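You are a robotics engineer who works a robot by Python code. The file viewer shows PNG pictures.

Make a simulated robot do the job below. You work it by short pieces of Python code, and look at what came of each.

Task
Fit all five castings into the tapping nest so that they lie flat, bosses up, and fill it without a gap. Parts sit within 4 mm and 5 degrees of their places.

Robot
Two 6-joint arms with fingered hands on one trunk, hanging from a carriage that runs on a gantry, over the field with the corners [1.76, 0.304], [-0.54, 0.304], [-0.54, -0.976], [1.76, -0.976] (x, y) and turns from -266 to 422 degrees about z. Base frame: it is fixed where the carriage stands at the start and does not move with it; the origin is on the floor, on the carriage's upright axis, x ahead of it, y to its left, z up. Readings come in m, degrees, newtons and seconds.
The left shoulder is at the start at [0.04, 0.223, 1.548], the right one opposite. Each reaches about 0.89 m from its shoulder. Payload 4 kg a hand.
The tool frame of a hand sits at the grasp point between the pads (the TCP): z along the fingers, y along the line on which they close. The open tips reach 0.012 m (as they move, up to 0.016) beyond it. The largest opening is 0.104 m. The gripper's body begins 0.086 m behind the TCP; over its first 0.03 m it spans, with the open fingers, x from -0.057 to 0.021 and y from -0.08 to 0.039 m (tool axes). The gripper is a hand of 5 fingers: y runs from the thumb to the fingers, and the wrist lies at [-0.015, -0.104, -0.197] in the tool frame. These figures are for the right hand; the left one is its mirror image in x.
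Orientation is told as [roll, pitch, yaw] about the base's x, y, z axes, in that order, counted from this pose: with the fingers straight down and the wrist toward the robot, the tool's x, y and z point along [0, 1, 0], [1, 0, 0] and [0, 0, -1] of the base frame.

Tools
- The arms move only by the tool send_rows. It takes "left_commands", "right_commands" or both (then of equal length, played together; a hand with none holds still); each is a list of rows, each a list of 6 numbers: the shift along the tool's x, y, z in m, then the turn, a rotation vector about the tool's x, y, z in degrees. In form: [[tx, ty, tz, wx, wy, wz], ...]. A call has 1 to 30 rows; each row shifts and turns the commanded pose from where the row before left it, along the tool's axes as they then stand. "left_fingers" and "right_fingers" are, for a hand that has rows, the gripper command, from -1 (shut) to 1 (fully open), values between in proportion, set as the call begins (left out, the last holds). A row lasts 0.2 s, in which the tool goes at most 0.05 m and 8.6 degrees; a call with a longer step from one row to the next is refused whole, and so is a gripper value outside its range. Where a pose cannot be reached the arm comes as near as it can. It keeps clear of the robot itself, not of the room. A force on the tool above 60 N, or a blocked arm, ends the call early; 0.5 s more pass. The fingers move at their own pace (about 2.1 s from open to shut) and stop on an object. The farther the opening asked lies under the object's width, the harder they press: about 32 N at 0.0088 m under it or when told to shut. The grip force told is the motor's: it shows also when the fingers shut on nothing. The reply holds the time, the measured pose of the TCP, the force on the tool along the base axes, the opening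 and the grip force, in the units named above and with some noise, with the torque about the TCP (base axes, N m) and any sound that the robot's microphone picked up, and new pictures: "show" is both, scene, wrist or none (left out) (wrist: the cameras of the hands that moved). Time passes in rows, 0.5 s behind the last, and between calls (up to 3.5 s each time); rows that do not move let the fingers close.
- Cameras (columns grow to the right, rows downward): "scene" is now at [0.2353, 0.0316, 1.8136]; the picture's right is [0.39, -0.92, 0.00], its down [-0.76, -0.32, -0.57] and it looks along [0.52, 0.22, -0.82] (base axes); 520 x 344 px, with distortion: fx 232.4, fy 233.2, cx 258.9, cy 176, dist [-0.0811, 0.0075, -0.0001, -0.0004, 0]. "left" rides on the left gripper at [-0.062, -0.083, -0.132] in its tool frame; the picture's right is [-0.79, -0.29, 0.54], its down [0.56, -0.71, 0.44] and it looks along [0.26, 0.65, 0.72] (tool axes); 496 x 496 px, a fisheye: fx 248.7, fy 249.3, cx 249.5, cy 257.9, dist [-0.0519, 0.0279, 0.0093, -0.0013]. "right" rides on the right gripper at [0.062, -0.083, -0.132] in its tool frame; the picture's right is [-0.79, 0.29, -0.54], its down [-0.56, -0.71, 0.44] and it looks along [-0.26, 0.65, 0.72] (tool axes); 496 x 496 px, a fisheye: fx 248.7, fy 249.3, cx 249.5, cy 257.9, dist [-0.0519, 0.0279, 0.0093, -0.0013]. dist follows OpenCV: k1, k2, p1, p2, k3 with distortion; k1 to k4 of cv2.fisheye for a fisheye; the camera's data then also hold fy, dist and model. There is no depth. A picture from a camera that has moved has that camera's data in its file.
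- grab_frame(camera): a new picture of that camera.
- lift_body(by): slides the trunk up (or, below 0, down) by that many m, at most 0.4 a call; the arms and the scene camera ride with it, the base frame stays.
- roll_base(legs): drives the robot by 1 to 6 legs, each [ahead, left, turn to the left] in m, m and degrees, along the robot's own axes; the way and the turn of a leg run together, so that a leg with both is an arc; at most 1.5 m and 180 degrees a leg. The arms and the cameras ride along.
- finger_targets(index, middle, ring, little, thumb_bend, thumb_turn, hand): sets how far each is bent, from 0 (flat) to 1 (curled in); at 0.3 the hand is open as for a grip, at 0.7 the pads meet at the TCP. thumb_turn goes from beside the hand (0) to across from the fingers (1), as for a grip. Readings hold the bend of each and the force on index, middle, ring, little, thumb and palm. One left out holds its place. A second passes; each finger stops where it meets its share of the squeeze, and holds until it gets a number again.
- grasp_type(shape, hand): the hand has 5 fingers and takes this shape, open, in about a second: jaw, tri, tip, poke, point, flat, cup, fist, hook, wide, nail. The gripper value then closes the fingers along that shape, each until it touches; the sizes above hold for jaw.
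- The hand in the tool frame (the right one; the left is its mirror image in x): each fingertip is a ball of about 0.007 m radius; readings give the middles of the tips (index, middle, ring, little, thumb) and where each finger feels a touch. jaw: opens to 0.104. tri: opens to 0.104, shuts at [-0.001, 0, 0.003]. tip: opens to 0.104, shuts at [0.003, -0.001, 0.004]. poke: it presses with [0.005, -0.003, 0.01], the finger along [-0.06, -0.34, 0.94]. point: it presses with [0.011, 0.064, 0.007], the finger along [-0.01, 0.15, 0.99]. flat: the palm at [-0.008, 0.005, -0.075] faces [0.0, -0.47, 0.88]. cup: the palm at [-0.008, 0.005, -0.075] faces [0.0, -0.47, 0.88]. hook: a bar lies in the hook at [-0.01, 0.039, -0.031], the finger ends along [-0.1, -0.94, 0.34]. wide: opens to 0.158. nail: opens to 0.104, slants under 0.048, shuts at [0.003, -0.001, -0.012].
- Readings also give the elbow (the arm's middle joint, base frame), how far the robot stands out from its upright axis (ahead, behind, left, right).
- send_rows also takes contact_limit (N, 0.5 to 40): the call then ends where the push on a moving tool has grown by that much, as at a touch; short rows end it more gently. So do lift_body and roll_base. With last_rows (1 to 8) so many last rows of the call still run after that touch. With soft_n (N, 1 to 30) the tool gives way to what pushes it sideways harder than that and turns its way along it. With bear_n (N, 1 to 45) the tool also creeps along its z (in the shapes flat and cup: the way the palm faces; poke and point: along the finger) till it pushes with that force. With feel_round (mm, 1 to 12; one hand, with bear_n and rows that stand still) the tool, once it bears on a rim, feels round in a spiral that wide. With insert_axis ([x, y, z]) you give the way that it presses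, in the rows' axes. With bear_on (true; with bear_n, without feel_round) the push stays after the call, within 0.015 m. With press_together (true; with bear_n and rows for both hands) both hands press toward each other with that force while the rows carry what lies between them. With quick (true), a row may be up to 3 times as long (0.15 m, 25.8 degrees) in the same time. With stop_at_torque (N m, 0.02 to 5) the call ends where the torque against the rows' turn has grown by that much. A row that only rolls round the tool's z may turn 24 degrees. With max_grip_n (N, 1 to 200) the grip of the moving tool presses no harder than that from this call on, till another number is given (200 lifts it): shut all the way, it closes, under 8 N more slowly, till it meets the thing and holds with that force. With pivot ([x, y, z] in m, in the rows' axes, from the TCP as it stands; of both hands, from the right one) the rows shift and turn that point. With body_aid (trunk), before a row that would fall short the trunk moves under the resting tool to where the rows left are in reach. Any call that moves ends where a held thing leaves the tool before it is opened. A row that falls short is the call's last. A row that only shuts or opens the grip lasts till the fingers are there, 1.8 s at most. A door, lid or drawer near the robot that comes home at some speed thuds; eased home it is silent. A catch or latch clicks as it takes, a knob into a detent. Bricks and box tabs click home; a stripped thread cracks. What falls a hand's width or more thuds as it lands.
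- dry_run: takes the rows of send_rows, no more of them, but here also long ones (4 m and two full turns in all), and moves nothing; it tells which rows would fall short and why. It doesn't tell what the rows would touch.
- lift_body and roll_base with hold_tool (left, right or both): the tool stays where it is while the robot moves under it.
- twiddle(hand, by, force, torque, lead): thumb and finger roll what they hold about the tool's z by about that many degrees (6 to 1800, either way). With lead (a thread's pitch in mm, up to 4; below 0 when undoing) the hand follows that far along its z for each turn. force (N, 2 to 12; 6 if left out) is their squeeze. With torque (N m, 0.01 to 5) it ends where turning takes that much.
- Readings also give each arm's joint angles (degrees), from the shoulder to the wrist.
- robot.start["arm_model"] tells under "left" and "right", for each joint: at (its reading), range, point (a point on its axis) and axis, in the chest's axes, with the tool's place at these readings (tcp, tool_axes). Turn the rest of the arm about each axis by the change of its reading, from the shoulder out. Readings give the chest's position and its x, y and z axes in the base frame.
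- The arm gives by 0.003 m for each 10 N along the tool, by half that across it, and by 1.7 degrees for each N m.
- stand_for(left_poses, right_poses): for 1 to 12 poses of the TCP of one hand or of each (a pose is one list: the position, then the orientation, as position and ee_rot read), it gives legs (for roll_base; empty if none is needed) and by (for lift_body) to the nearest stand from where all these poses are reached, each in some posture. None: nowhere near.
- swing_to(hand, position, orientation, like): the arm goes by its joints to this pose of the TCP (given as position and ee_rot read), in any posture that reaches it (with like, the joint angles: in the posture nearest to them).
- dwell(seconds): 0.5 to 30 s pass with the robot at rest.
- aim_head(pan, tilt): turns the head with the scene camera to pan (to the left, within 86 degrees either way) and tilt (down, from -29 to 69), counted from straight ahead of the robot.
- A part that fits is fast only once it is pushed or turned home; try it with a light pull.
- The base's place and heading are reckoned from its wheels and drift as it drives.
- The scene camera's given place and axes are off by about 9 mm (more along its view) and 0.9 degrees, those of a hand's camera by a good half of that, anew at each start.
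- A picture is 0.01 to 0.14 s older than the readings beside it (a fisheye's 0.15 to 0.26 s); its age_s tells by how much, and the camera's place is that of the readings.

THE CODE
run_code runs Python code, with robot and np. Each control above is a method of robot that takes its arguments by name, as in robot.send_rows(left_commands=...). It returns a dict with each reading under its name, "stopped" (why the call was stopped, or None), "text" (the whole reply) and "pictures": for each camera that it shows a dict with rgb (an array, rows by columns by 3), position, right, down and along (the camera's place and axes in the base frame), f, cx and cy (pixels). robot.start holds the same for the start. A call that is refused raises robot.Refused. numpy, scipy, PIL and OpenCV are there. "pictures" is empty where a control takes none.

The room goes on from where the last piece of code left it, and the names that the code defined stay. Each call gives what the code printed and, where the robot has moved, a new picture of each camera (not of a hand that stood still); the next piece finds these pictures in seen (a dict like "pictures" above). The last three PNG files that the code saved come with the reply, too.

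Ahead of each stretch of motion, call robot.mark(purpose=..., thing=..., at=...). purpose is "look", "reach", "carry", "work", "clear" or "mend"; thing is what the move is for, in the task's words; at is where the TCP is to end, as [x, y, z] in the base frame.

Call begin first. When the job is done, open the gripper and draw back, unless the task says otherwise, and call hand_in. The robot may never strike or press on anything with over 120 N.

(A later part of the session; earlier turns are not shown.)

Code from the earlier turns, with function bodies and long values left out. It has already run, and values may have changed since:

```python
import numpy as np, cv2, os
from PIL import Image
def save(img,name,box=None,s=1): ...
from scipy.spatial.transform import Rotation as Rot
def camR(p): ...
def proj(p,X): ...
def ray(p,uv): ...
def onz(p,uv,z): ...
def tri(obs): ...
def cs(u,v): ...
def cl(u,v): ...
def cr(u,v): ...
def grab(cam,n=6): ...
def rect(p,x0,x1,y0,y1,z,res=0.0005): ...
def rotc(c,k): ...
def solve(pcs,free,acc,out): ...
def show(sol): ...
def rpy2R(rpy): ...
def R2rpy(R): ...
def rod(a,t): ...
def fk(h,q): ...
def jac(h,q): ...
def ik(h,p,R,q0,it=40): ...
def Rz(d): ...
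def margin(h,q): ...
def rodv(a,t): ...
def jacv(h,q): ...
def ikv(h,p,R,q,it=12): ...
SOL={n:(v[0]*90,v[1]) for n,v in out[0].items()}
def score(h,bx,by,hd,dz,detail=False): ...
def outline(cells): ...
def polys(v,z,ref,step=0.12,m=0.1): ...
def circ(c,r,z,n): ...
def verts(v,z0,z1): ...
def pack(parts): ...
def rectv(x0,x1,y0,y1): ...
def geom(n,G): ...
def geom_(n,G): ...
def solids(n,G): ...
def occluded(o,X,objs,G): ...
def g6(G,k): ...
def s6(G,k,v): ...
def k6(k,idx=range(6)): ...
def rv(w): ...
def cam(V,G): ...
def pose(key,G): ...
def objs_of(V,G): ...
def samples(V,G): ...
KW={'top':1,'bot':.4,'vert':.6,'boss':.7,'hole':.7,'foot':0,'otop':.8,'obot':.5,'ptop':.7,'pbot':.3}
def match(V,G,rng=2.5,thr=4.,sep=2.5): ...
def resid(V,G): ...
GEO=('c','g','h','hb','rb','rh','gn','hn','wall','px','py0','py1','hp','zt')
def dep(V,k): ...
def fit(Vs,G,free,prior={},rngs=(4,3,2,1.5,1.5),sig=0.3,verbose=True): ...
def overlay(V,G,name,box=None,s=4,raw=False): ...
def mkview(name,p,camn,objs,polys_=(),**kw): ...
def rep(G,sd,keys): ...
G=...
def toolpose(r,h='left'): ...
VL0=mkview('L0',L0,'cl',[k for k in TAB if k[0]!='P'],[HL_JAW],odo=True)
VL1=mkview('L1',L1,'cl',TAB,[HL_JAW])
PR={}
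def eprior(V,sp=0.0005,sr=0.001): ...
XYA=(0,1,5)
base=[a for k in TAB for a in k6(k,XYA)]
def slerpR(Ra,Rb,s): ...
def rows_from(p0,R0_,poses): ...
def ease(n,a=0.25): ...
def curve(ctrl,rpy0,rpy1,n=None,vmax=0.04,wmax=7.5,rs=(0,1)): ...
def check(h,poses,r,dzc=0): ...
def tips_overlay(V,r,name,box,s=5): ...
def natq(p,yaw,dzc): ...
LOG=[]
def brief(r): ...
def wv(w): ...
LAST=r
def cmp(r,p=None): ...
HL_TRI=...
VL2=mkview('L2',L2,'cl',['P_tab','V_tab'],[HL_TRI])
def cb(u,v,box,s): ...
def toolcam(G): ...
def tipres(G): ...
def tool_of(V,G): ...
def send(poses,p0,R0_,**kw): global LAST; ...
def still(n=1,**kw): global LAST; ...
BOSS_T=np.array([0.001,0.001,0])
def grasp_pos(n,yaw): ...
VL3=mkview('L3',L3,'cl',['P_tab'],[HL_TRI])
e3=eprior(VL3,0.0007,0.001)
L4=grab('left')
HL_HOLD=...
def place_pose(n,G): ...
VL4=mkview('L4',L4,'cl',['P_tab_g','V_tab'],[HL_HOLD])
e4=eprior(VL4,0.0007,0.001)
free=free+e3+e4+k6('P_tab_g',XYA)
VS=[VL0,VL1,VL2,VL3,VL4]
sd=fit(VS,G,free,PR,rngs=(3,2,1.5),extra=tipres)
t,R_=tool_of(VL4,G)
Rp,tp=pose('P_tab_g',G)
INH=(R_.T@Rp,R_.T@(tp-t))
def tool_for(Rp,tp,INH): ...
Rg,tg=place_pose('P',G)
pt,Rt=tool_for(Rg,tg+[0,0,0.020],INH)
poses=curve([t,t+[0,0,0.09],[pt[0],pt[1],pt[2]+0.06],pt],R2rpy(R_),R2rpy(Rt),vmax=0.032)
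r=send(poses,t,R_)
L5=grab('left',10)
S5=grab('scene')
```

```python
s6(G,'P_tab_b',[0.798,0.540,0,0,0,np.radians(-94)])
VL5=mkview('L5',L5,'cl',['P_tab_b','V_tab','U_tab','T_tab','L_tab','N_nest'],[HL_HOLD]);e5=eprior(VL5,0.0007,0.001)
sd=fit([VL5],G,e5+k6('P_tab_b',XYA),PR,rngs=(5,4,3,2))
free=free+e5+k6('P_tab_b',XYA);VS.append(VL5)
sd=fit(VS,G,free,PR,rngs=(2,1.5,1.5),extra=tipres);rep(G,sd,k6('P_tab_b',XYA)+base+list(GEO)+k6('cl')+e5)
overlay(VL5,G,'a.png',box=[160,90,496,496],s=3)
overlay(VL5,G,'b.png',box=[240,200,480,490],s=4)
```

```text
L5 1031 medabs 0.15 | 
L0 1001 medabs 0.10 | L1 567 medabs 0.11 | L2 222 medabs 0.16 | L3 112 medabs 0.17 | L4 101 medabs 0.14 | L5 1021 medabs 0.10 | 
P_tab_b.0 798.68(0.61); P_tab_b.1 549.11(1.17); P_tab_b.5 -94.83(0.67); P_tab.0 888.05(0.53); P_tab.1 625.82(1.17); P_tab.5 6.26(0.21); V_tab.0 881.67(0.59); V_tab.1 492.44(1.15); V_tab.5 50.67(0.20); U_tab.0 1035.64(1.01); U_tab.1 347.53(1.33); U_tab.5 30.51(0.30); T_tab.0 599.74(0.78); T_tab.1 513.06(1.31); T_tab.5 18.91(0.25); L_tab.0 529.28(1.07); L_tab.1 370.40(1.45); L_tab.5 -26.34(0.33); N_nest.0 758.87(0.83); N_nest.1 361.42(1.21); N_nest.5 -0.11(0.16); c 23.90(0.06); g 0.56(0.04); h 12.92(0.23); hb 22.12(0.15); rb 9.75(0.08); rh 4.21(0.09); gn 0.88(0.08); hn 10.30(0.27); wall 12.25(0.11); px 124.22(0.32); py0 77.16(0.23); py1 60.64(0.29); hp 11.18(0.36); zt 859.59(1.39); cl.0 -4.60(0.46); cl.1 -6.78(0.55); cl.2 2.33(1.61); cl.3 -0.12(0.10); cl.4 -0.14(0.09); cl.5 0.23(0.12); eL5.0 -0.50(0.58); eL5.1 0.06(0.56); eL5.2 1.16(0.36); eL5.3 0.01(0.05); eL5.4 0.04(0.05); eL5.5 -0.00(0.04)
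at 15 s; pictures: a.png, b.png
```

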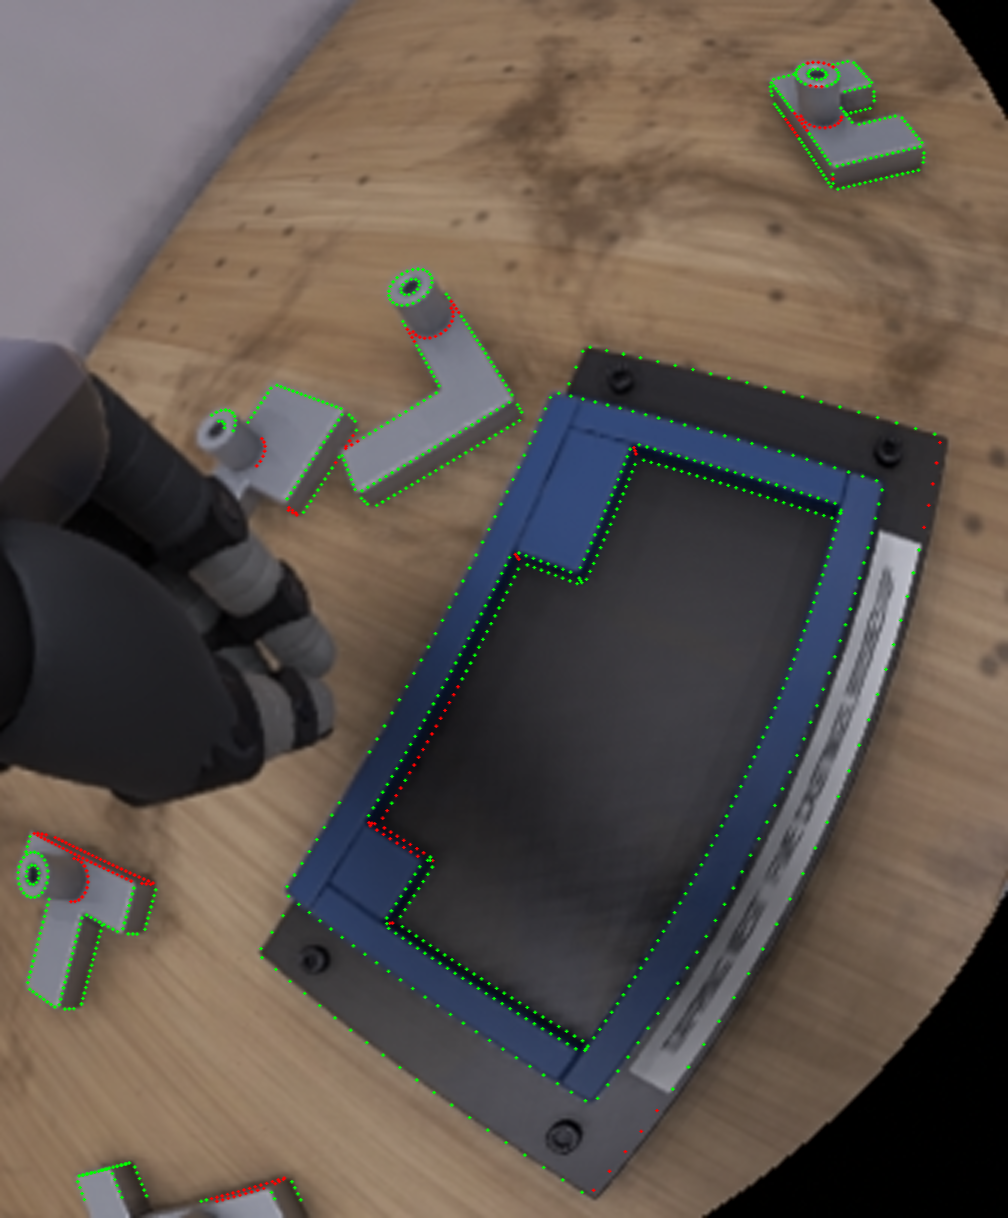

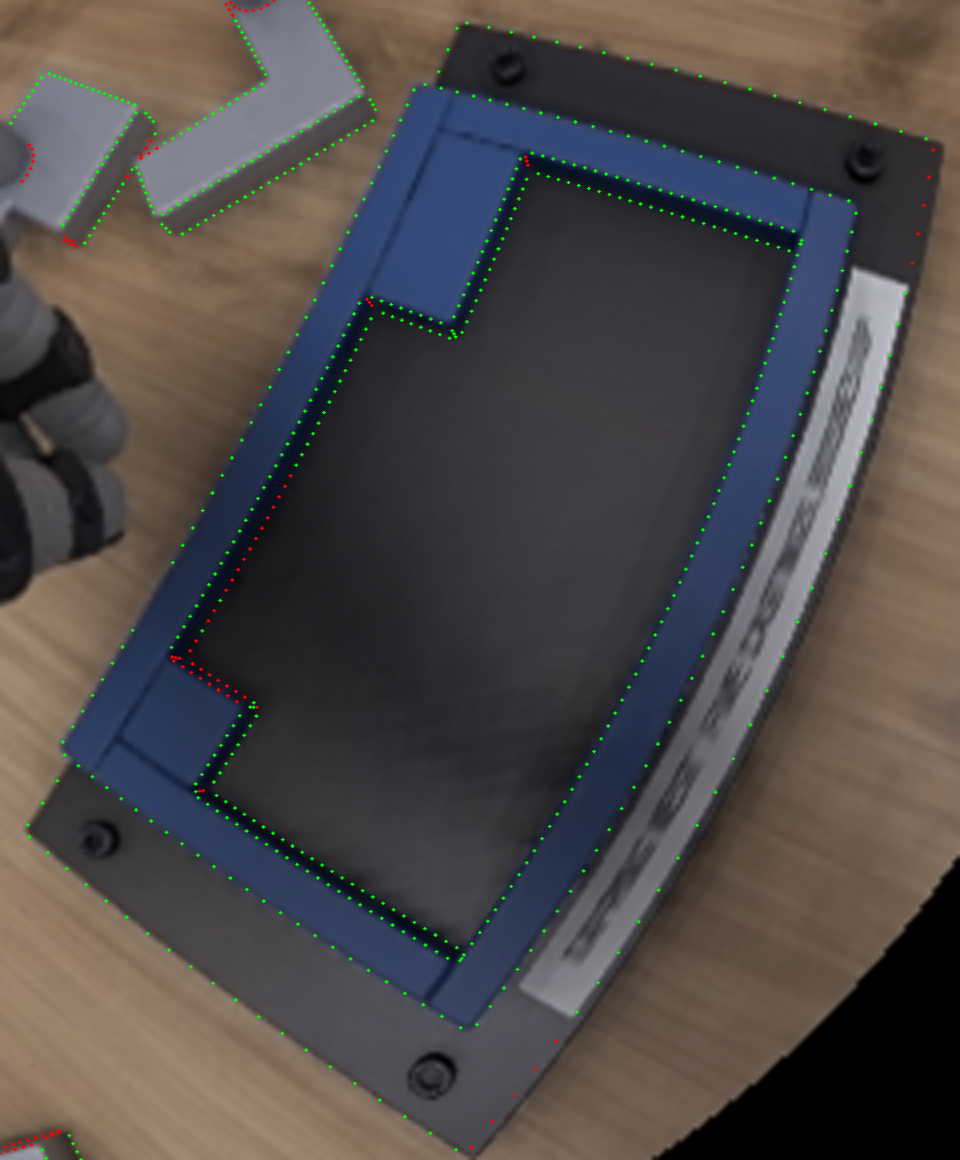

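```python
ZG=0.0265
def grasp_pos(key,yaw):
    R_,t=pose(key,G);return t+[0,0,ZG]-rpy2R([0,0,yaw])@BOSS_T
t,R_=tool_of(VL5,G);tg=grasp_pos('P_tab_b',-5);print(t,tg)
poses=curve([t,[tg[0],tg[1],t[2]+0.005],[tg[0],tg[1],t[2]],tg],R2rpy(R_),[0,0,-5],vmax=0.03,rs=(0,0.85))
check('left',poses,LAST);print(np.array([p for p,_ in poses]))
print(natq([0.687,0.349,0.9],90,0),natq([0.687,0.349,0.95],90,0))
robot.mark(purpose='mend',thing='P-shaped casting that slipped',at=tg.tolist())
r=send(poses,t,R_,left_fingers=wv(0.046))
L6=grab('left');cmp(r,L6)
VL6=mkview('L6',L6,'cl',['P_tab_b','V_tab','N_nest','U_tab'],[HL_TRI]);e6=eprior(VL6,0.0007,0.001)
sd=fit([VL6],G,e6,{**PR,**{k:(0,.003) for k in e6[:3]}},rngs=(5,4,3,2));rep(G,sd,e6)
free=free+e6;VS.append(VL6)
sd=fit(VS,G,free,PR,rngs=(2,1.5),extra=tipres);rep(G,sd,k6('P_tab_b',XYA)+k6('N_nest',XYA)+list(GEO)+k6('cl')+e6)
t,R_=tool_of(VL6,G);print(t,R2rpy(R_),'boss in tool',(pose('P_tab_b',G)[1]-t)@R_)
overlay(VL6,G,'a.png',box=[190,220,430,460],s=4)
```

```text
[0.7285 0.4073 0.9574] [0.7976 0.5482 0.8861]
left n 12 ok True min margin 30.5 sv 0.046 maxstep 13.4 end q [ 14.  30.  48.  73. -58. -87.]
[[0.7309 0.4122 0.9576]
 [0.7381 0.4267 0.958 ]
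 [0.7467 0.4444 0.9585]
 [0.7554 0.4621 0.9588]
 [0.7641 0.4798 0.9587]
 [0.7728 0.4975 0.9579]
 [0.7814 0.5151 0.9556]
 [0.7896 0.5319 0.9496]
 [0.7954 0.5438 0.9355]
 [0.7973 0.5476 0.9159]
 [0.7976 0.5482 0.8936]
 [0.7976 0.5482 0.8861]]
(True, array([-37.,   8.,  93., -38., -39.,  82.]), array([28.903,  0.068])) (True, array([-41.,   9., 105., -33., -47.,  76.]), array([24.687,  0.082]))
{'stopped': None, 't': 17.8, 'left_position': [0.7992, 0.5485, 0.8862], 'left_ee_rot': [-0.1, -0.1, -5.0], 'left_contact_force': [0.3, -0.7, 4.2], 'left_ft_torque': [-0.01, -0.06, -0.04], 'left_width': 0.0448, 'left_gripper_force': 0.1, 'left_finger forces': [0.8, 2.7, 0.0, 0.0, 0.2, 0.1], 'left_fingertips': [[-0.0078, 0.0288, 0.0037], [0.0106, 0.0299, 0.0043], [0.0254, -0.0077, -0.0564], [0.042, -0.0092, -0.0617], [-0.0009, -0.0303, 0.0033]], 'left_joint angles': [13.5, 30.2, 0.0, 47.5, 73.2, -58.4, -87.4], 'chest position': [0.7894, -0.0754, 1.5475], 'robot x, y, heading': [0.7892, -0.0762, 41.0]}
["left joints allow a turn about the tool's z of: [10.0, -180.0]"]
read [0.7992 0.5485 0.8862] fk-read [-1.1 -0.6 -1.3] [ 0.04 -0.01 -0.01] cam-read [-0.8  0.4  0. ] [ 0.06  0.   -0.06]
L6 674 medabs 0.15 | 
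eL6.0 -2.99(0.13); eL6.1 -0.12(0.15); eL6.2 1.84(0.13); eL6.3 0.05(0.04); eL6.4 0.13(0.03); eL6.5 -0.06(0.03)
L0 1001 medabs 0.10 | L1 565 medabs 0.12 | L2 219 medabs 0.15 | L3 111 medabs 0.16 | L4 104 medabs 0.16 | L5 1023 medabs 0.10 | L6 674 medabs 0.11 | 
P_tab_b.0 798.29(0.49); P_tab_b.1 546.90(0.66); P_tab_b.5 -95.33(0.29); N_nest.0 759.42(0.79); N_nest.1 359.85(0.79); N_nest.5 -0.08(0.16); c 23.94(0.06); g 0.57(0.03); h 13.04(0.19); hb 22.05(0.12); rb 9.80(0.07); rh 4.18(0.08); gn 0.89(0.07); hn 10.09(0.18); wall 12.32(0.09); px 124.30(0.30); py0 77.29(0.22); py1 60.54(0.22); hp 11.17(0.28); zt 860.84(0.99); cl.0 -4.29(0.43); cl.1 -7.47(0.52); cl.2 0.06(1.05); cl.3 -0.17(0.09); cl.4 -0.13(0.08); cl.5 0.24(0.12); eL6.0 -1.15(0.56); eL6.1 -0.57(0.49); eL6.2 0.78(0.39); eL6.3 -0.01(0.05); eL6.4 0.04(0.04); eL6.5 -0.04(0.04)
[0.7972 0.5482 0.8869] [-0.0503 -0.0545 -5.1041] boss in tool [-0.0012  0.0011  0.0261]
at 18 s; pictures: scene, left, a.png
```

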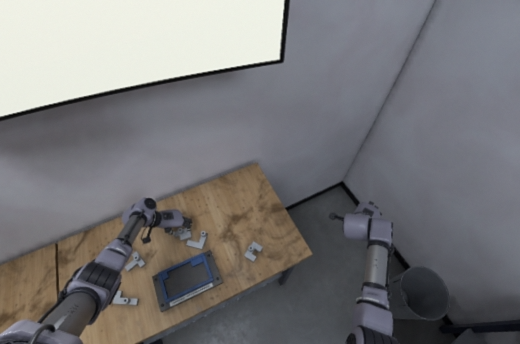

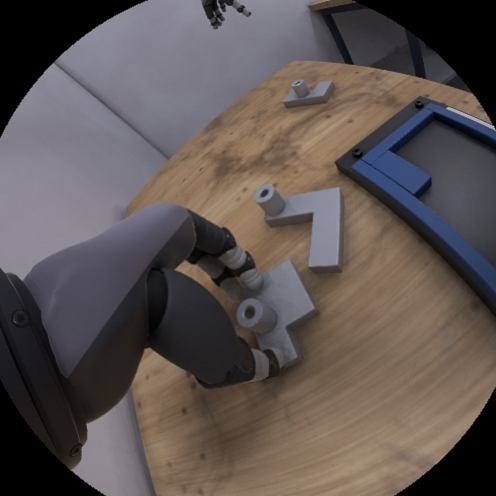

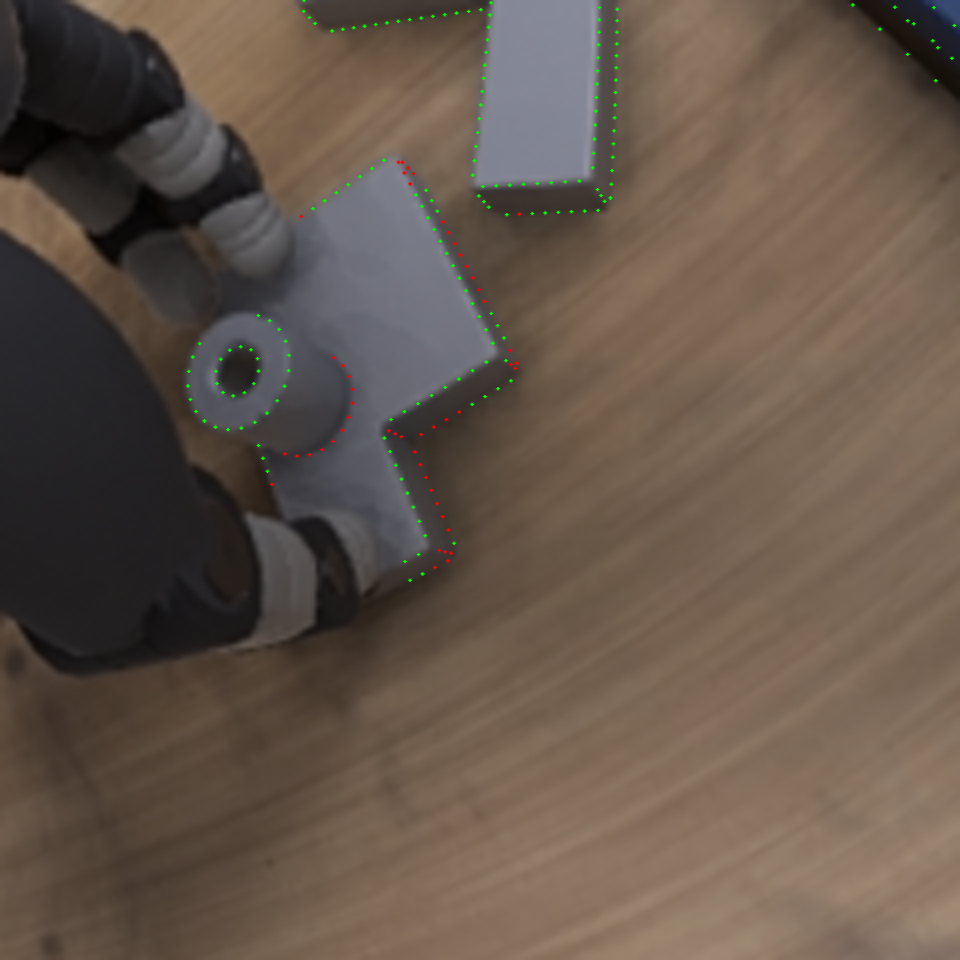

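```python
print([l for l in LAST['text'].split('\n') if 'left_touch' in l or 'left_mean' in l]);print(LAST.get('left_touch'))
```

```text
['left_touch: [[-0.0115, 0.0311, 0.0117], [0.0068, 0.0289, 0.0124], -, -, -]']
[[-0.0115, 0.0311, 0.0117], [0.0068, 0.0289, 0.0124], None, None, None]
at 18 s; pictures: none, as the robot has not moved
```

```python
def touch(r): print('touch',r.get('left_touch'),'mean',r.get('left_mean force'),'bend',r['left_bend'])
r=send([(t+R_@np.array([-0.002,0,-0.0035]),R_)]*8,t,R_,left_fingers=-1,max_grip_n=8);touch(r)
L7=grab('left');cmp(r,L7)
save(L7['rgb'],'a.png',[190,240,350,400],6)
```

```text
{'stopped': None, 't': 19.8, 'left_position': [0.7978, 0.5453, 0.8888], 'left_ee_rot': [-0.1, 0.0, -5.0], 'left_contact_force': [-0.4, -0.7, -0.7], 'left_ft_torque': [0.02, -0.02, -0.03], 'left_width': 0.01, 'left_gripper_force': 6.9, 'left_finger forces': [4.4, 2.6, 0.1, 0.0, 6.7, 0.0], 'left_fingertips': [[-0.0071, 0.0125, 0.0041], [0.01, 0.012, 0.0038], [0.0258, -0.0066, -0.0595], [0.0422, -0.0087, -0.0648], [0.0, -0.0148, 0.0028]], 'left_joint angles': [12.0, 30.4, 0.0, 50.3, 72.8, -58.4, -85.5], 'chest position': [0.7893, -0.0754, 1.5474], 'robot x, y, heading': [0.7892, -0.0762, 41.0]}
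["left joints allow a turn about the tool's z of: [10.0, -180.0]"]
touch [[-0.0037, 0.008, 0.0038], [0.0077, 0.0068, 0.0046], None, None, [0.0012, -0.0098, 0.0031]] mean [0.04, -0.05, 0.03] bend [0.65, 0.66, 0.97, 0.98, 0.66, 1.0]
read [0.7978 0.5453 0.8888] fk-read [ 0.5  0.3 -0.9] [ 0.04 -0.03  0.02] cam-read [ 0.3  1.3 -0.2] [ 0.04  0.06 -0.04]
at 20 s; pictures: scene, left, a.png
```

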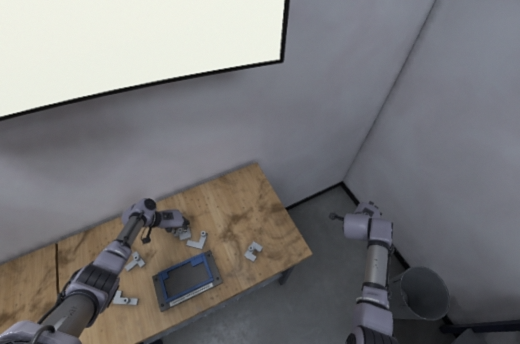

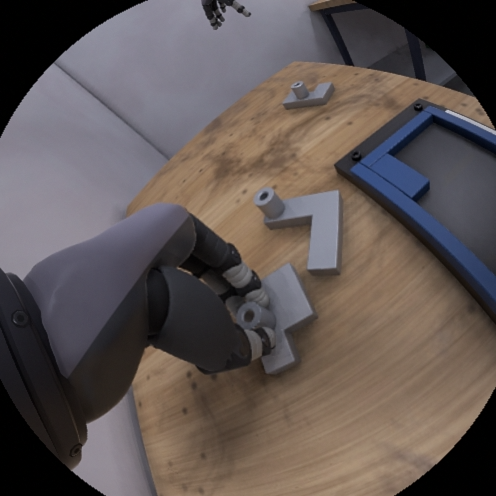

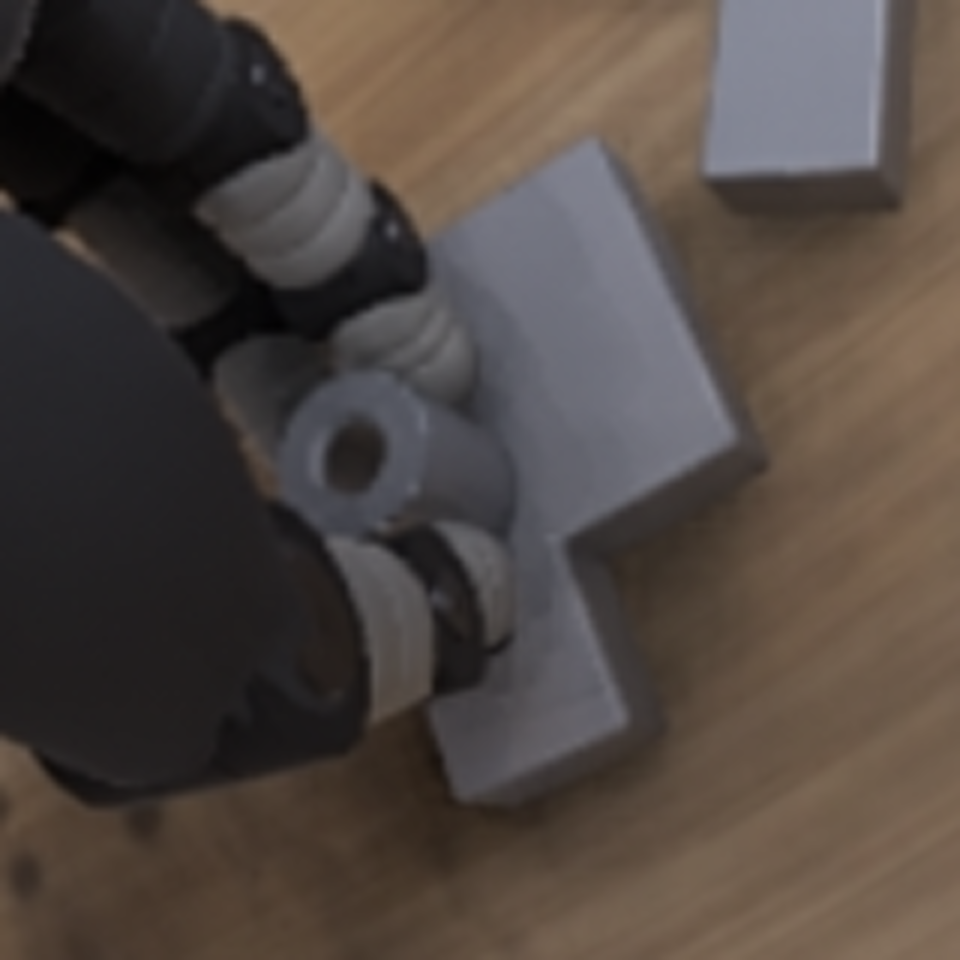

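```python
def setpose(key,Rp,tp):
    yaw=np.arctan2(Rp[1,0]-Rp[0,1],Rp[0,0]+Rp[1,1]);w=Rot.from_matrix(Rp@rv([0,0,-yaw])).as_rotvec()
    s6(G,key,[tp[0],tp[1],tp[2],w[0],w[1],yaw])
def inhand(V,key):
    t,R_=tool_of(V,G);Rp,tp=pose(key,G);return (R_.T@Rp,R_.T@(tp-t))
def showinh(I,lab=''):
    z=I[0][:,2];print(lab,'in hand mm',np.round(I[1]*1e3,2),'tilt(x,y comp of up) deg',np.round(np.degrees(z[:2]),2),'yaw',round(float(np.degrees(np.arctan2(I[0][1,0],I[0][0,0]))),2))
def addview(name,p,objs,hand,extra_free=(),pri={},rngs=(5,4,3,2,1.5,1.5),sp=0.002):
    V=mkview(name,p,'cl',objs,hand);e=eprior(V,0.0007,0.001)
    sd=fit([V],G,e+list(extra_free),{**PR,**{k:(0,sp) for k in e[:3]},**pri},rngs=rngs);rep(G,sd,e+list(extra_free));V['e']=e;return V
def heldview(name,p,n,I,objs,hand,sp=0.002,st=0.04,rngs=(5,4,3,2,1.5,1.5)):
    key=n+'_free_'+name;V=mkview(name,p,'cl',objs,hand)
    e=eprior(V,0.0007,0.001);pe={k:(0,.002) for k in e[:3]}
    t,R_=tool_of(V,G);setpose(key,R_@I[0],t+R_@I[1])
    if objs:
        V['objs']=objs;fit([V],G,e,{**PR,**pe},rngs=(5,3,2),verbose=False)
        t,R_=tool_of(V,G);setpose(key,R_@I[0],t+R_@I[1])
    V['objs']=objs+[key]
    pri={k:(G[k],s) for k,s in zip(k6(key),(sp,sp,sp,st,st,0.1))}
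    sd=fit([V],G,(e if objs else [])+k6(key),{**PR,**pe,**pri},rngs=rngs);rep(G,sd,(e if objs else [])+k6(key));V['e']=e;V['key']=key
    V['I']=inhand(V,key);showinh(V['I'],name);return V
HL_HOLD=[(0,268),(25,268),(150,198),(195,202),(238,236),(258,266),(272,294),(271,308),(258,307),(252,299),(238,304),(234,318),(244,330),(262,324),(274,329),(279,345),(272,357),(250,368),(205,378),(150,355),(125,400),(92,430),(80,496),(0,496)]
s6(G,'P_tab_h',g6(G,'P_tab_b'))
VL7=addview('L7',L7,['P_tab_h','V_tab','N_nest','U_tab'],[HL_HOLD],k6('P_tab_h',XYA));I7=inhand(VL7,'P_tab_h');showinh(I7)
t,R_=tool_of(VL7,G)
robot.mark(purpose='carry',thing='P-shaped casting into the tapping nest',at=[0.687,0.349,0.90])
r=send([(t+[0,0,z],R_) for z in(0.003,0.008,0.008,0.008,0.008,0.008)],t,R_);touch(r)
L8=grab('left');VL8=heldview('L8',L8,'P',I7,['V_tab','N_nest','U_tab'],[HL_HOLD])
overlay(VL8,G,'a.png',box=[190,240,350,400],s=6)
```

```text
L7 687 medabs 0.10 | 
eL7.0 -1.51(0.15); eL7.1 -0.34(0.15); eL7.2 0.99(0.17); eL7.3 0.01(0.04); eL7.4 0.02(0.03); eL7.5 -0.01(0.03); P_tab_h.0 797.57(0.14); P_tab_h.1 547.38(0.13); P_tab_h.5 -97.21(0.22)
 in hand mm [ 1.28  0.91 28.77] tilt(x,y comp of up) deg [-0.06 -0.08] yaw -177.84
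{'stopped': None, 't': 21.1, 'left_position': [0.7972, 0.5464, 0.8971], 'left_ee_rot': [-0.1, 0.0, -5.0], 'left_contact_force': [-0.4, -0.1, -0.9], 'left_ft_torque': [-0.01, -0.02, 0.01], 'left_width': 0.0087, 'left_gripper_force': 8.0, 'left_finger forces': [5.0, 4.1, 0.0, 0.1, 8.1, 0.0], 'left_fingertips': [[-0.0068, 0.0121, 0.0045], [0.01, 0.012, 0.0038], [0.0279, -0.0046, -0.0665], [0.0432, -0.0078, -0.0701], [0.0, -0.0148, 0.0028]], 'left_joint angles': [10.1, 31.1, 0.0, 54.2, 72.5, -58.8, -82.8], 'chest position': [0.7893, -0.0755, 1.5474], 'robot x, y, heading': [0.7892, -0.0762, 41.0]}
["left joints allow a turn about the tool's z of: [20.0, -180.0]"]
touch [[-0.0037, 0.0081, 0.0054], [0.0076, 0.0074, 0.0038], None, None, [0.0025, -0.0106, 0.003]] mean [-0.07, -0.01, -1.33] bend [0.65, 0.66, 1.0, 1.0, 0.66, 1.0]
L8 718 medabs 0.10 | 
eL8.0 -2.10(0.15); eL8.1 0.73(0.15); eL8.2 1.11(0.19); eL8.3 0.03(0.04); eL8.4 0.02(0.03); eL8.5 -0.02(0.03); P_free_L8.0 797.01(0.31); P_free_L8.1 547.87(0.23); P_free_L8.2 868.95(0.52); P_free_L8.3 2.34(0.66); P_free_L8.4 1.68(0.47); P_free_L8.5 -98.28(0.31)
L8 in hand mm [ 2.23  0.38 28.78] tilt(x,y comp of up) deg [-2.26  1.75] yaw -176.76
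at 21 s; pictures: scene, left, a.png
```

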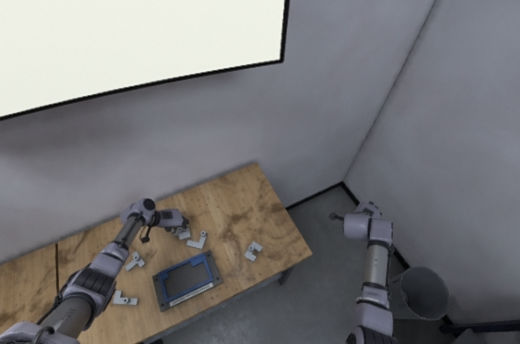

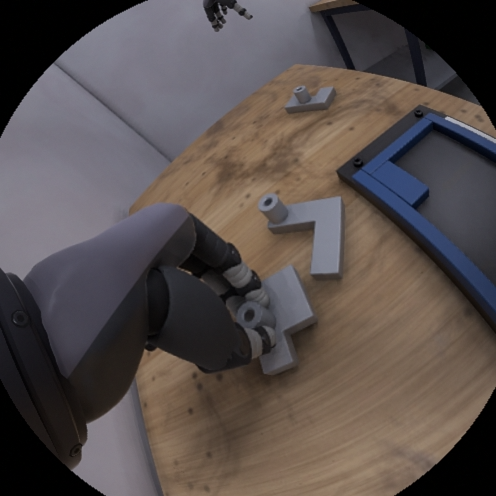

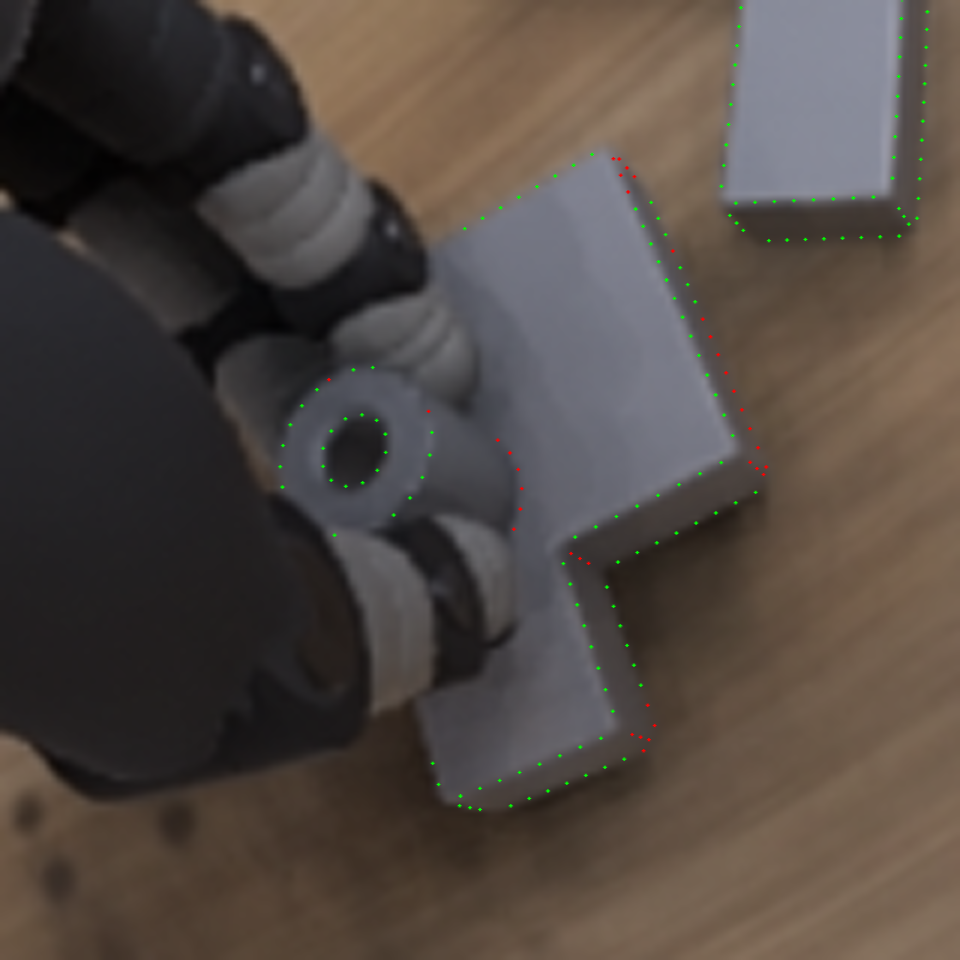

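```python
L9=grab('left');VL9=heldview('L9',L9,'P',VL8['I'],['V_tab','N_nest','U_tab'],[HL_HOLD])
r=robot.dwell(seconds=1.5);brief(r);touch(r);LAST=r;LOG.append(r)
L10=grab('left');VL10=heldview('L10',L10,'P',VL9['I'],['V_tab','N_nest','U_tab'],[HL_HOLD])
overlay(VL10,G,'a.png',box=[190,240,350,400],s=6)
```

```text
L9 718 medabs 0.10 | 
eL9.0 -2.10(0.15); eL9.1 0.72(0.15); eL9.2 1.10(0.19); eL9.3 0.03(0.04); eL9.4 0.02(0.03); eL9.5 -0.02(0.03); P_free_L9.0 796.99(0.31); P_free_L9.1 547.94(0.22); P_free_L9.2 869.10(0.51); P_free_L9.3 2.67(0.64); P_free_L9.4 1.67(0.46); P_free_L9.5 -98.20(0.31)
L9 in hand mm [ 2.29  0.35 28.63] tilt(x,y comp of up) deg [-2.59  1.77] yaw -176.82
{'stopped': None, 't': 22.6, 'left_position': [0.7973, 0.5464, 0.8971], 'left_ee_rot': [-0.1, 0.0, -5.0], 'left_contact_force': [0.0, 0.6, -0.9], 'left_ft_torque': [0.01, 0.0, -0.02], 'left_width': 0.0087, 'left_gripper_force': 7.6, 'left_finger forces': [5.0, 4.1, 0.0, 0.0, 8.1, 0.1], 'left_fingertips': [[-0.0068, 0.0121, 0.0045], [0.01, 0.012, 0.0038], [0.0279, -0.0046, -0.0665], [0.0432, -0.0078, -0.0701], [0.0, -0.0148, 0.0028]], 'left_joint angles': [10.1, 31.1, 0.0, 54.2, 72.5, -58.8, -82.8], 'chest position': [0.7893, -0.0755, 1.5474], 'robot x, y, heading': [0.7892, -0.0762, 41.0]}
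touch [[-0.0037, 0.0082, 0.0052], [0.0081, 0.0078, 0.0042], None, None, [0.002, -0.0097, 0.0031]] mean [-0.08, 0.0, -1.33] bend [0.65, 0.66, 1.0, 1.0, 0.66, 1.0]
L10 708 medabs 0.10 | 
eL10.0 -2.09(0.15); eL10.1 0.76(0.15); eL10.2 1.09(0.19); eL10.3 0.03(0.04); eL10.4 0.02(0.03); eL10.5 -0.02(0.03); P_free_L10.0 796.86(0.32); P_free_L10.1 548.59(0.29); P_free_L10.2 868.85(0.51); P_free_L10.3 3.90(0.69); P_free_L10.4 2.41(0.45); P_free_L10.5 -98.28(0.42)
L10 in hand mm [ 2.84  0.01 28.9 ] tilt(x,y comp of up) deg [-3.74  2.63] yaw -176.69
at 23 s; pictures: scene, a.png
```

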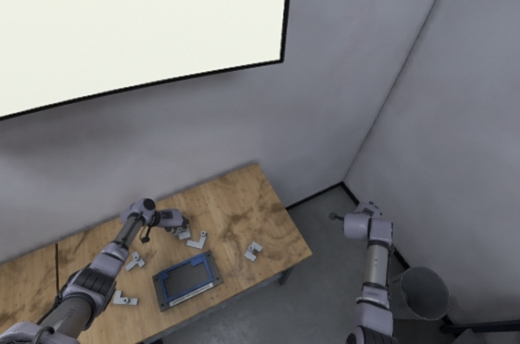

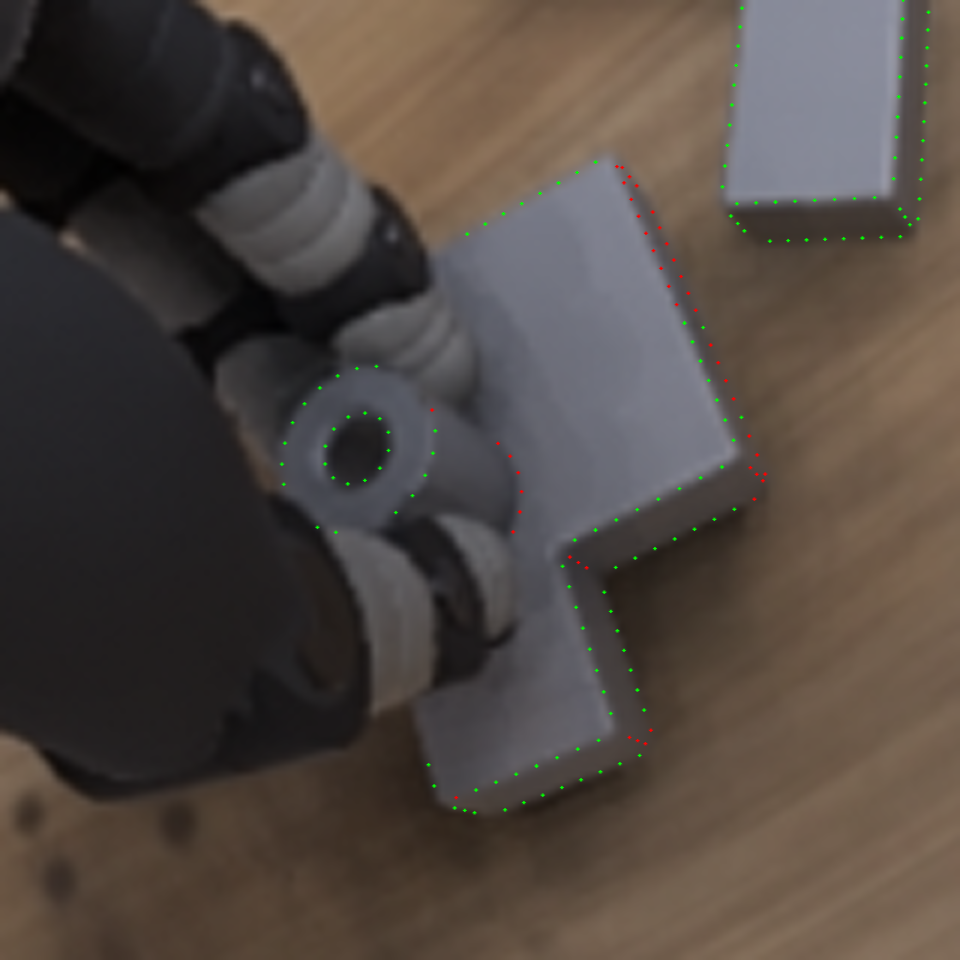

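```python
def predict(I,dtilt,piv=0.0035):
    # dtilt: change of the up vector's tool x,y components (deg); rotates about the finger contact level
    up=I[0][:,2];up2=up+np.r_[np.radians(dtilt),0];up2/=np.linalg.norm(up2);w=np.cross(up,up2);Rr=rv(w)
    c=I[1]+up*(I[1][2]-piv)/abs(up[2]);return (Rr@I[0],c+Rr@(I[1]-c))
Ip=predict(VL10['I'],(-2.5,1.7));showinh(Ip)
t,R_=tool_of(VL10,G);Rg,tg=place_pose('P',G);pt,Rt=tool_for(Rg,tg+[0,0,0.017],Ip);print(pt,R2rpy(Rt))
poses=curve([t,t+[0,0,0.06],[pt[0],pt[1],pt[2]+0.04],pt],R2rpy(R_),R2rpy(Rt),vmax=0.035,wmax=8.2)
check('left',poses,LAST);print(np.array([p for p,_ in poses]))
r=send(poses,t,R_);touch(r)
L11=grab('left',10);cmp(r,L11);save(L11['rgb'],'a.png',None,2)
```

```text
in hand mm [ 3.94 -0.73 28.75] tilt(x,y comp of up) deg [-6.2   4.31] yaw -176.54
[0.6885 0.3466 0.918 ] [-6.2319 -4.3092 93.3762]
left n 16 ok True min margin 23.9 sv 0.053 maxstep 14.8 end q [-41.   9.  94. -48. -35.  98.]
[[0.7965 0.5455 0.9016]
 [0.7943 0.5414 0.9122]
 [0.7878 0.5295 0.924 ]
 [0.7797 0.5146 0.9319]
 [0.7712 0.4989 0.9373]
 [0.7624 0.4828 0.9411]
 [0.7536 0.4665 0.9436]
 [0.7447 0.4501 0.9451]
 [0.7358 0.4337 0.9458]
 [0.7268 0.4173 0.9455]
 [0.7179 0.4009 0.9442]
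 [0.7091 0.3846 0.9417]
 [0.7004 0.3686 0.9375]
 [0.6925 0.354  0.9303]
 [0.6888 0.3472 0.9218]
 [0.6885 0.3466 0.918 ]]
{'stopped': None, 't': 26.2, 'left_position': [0.6899, 0.3429, 0.9167], 'left_ee_rot': [-6.3, -4.4, 93.3], 'left_contact_force': [0.9, 0.1, -1.0], 'left_ft_torque': [-0.02, 0.02, -0.03], 'left_width': 0.0086, 'left_gripper_force': 7.8, 'left_finger forces': [4.6, 4.1, 0.1, 0.1, 8.1, 0.0], 'left_fingertips': [[-0.0058, 0.0121, 0.0051], [0.01, 0.012, 0.0038], [0.0279, -0.0046, -0.0665], [0.0432, -0.0078, -0.0701], [0.0, -0.0148, 0.0028]], 'left_joint angles': [-41.2, 8.6, 0.0, 93.8, -49.0, -34.4, 98.5], 'chest position': [0.7893, -0.0755, 1.5474], 'robot x, y, heading': [0.7892, -0.0762, 41.0]}
["left joints allow a turn about the tool's z of: [30.0, -120.0]"]
touch [[-0.0033, 0.0089, 0.0039], [0.0073, 0.0079, 0.0034], None, None, [0.0028, -0.0092, 0.0031]] mean None bend [0.65, 0.66, 1.0, 1.0, 0.66, 1.0]
read [0.6899 0.3429 0.9167] fk-read [-0.4  0.2 -0.9] [-0.05 -0.01  0.03] cam-read [ 0.1  1.7 -0.1] [0.   0.05 0.05]
at 26 s; pictures: scene, left, a.png
```

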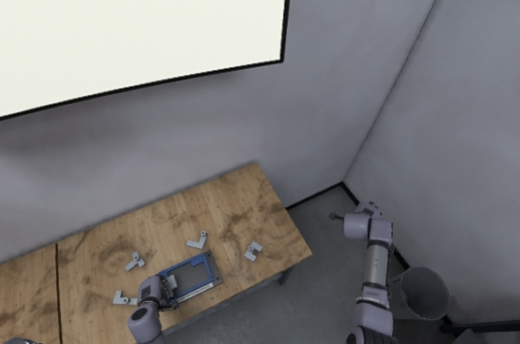

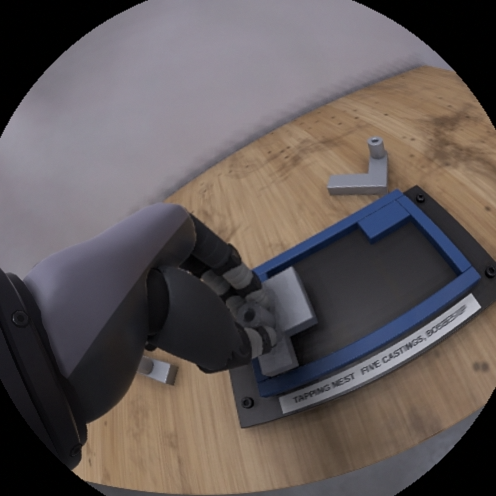

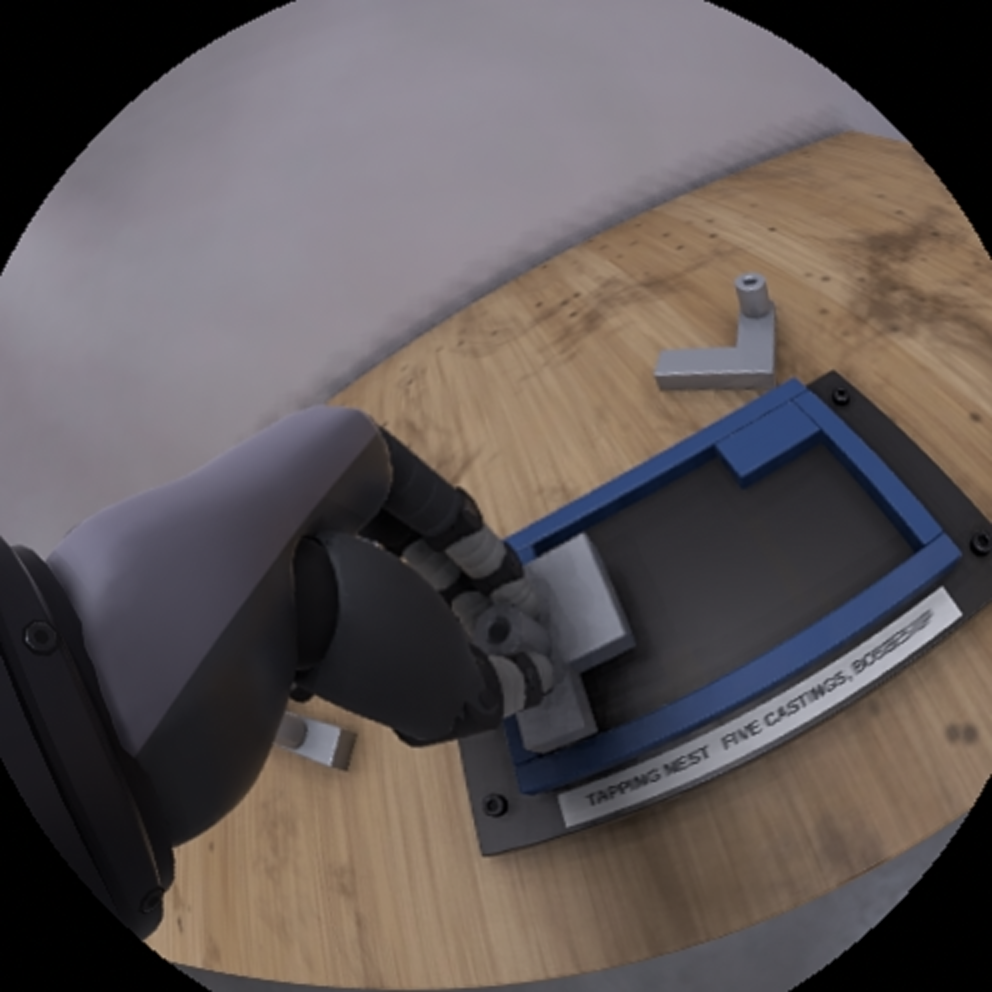

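```python
def relnest(V,n,key=None):
    Rg,tg=place_pose(n,G);Rp,tp=pose(key or V['key'],G);Rn,_=pose('N_nest',G)
    Rr=Rn.T@Rp@Rg.T@Rn;print(n,'offset mm',np.round(Rn.T@(tp-tg)*1e3,2),'rot deg',np.round(np.degrees(Rot.from_matrix(Rr).as_rotvec()),2))
L11=grab('left',12)
KW['foot']=0
VL11=heldview('L11',L11,'P',Ip,['V_tab','N_nest','L_tab'],[HL_HOLD]);relnest(VL11,'P')
overlay(VL11,G,'a.png',box=[200,240,360,400],s=6);overlay(VL11,G,'b.png',box=[130,120,496,440],s=3)
im=np.clip((L11['rgbf']/255)**0.7*330,0,255).astype(np.uint8);save(im,'c.png',[200,240,360,400],6)
```

```text
L11 617 medabs 0.13 | 
eL11.0 0.48(0.24); eL11.1 -0.70(0.15); eL11.2 3.18(0.16); eL11.3 0.06(0.05); eL11.4 0.04(0.04); eL11.5 -0.21(0.03); P_free_L11.0 690.21(0.54); P_free_L11.1 345.85(0.43); P_free_L11.2 891.39(0.66); P_free_L11.3 1.89(0.51); P_free_L11.4 -1.05(0.95); P_free_L11.5 0.14(0.65)
L11 in hand mm [ 3.49 -0.56 28.34] tilt(x,y comp of up) deg [-5.1   2.58] yaw -177.06
P offset mm [ 2.62 -2.13 19.38] rot deg [ 1.89 -1.05  0.22]
at 26 s; pictures: a.png, b.png, c.png
```

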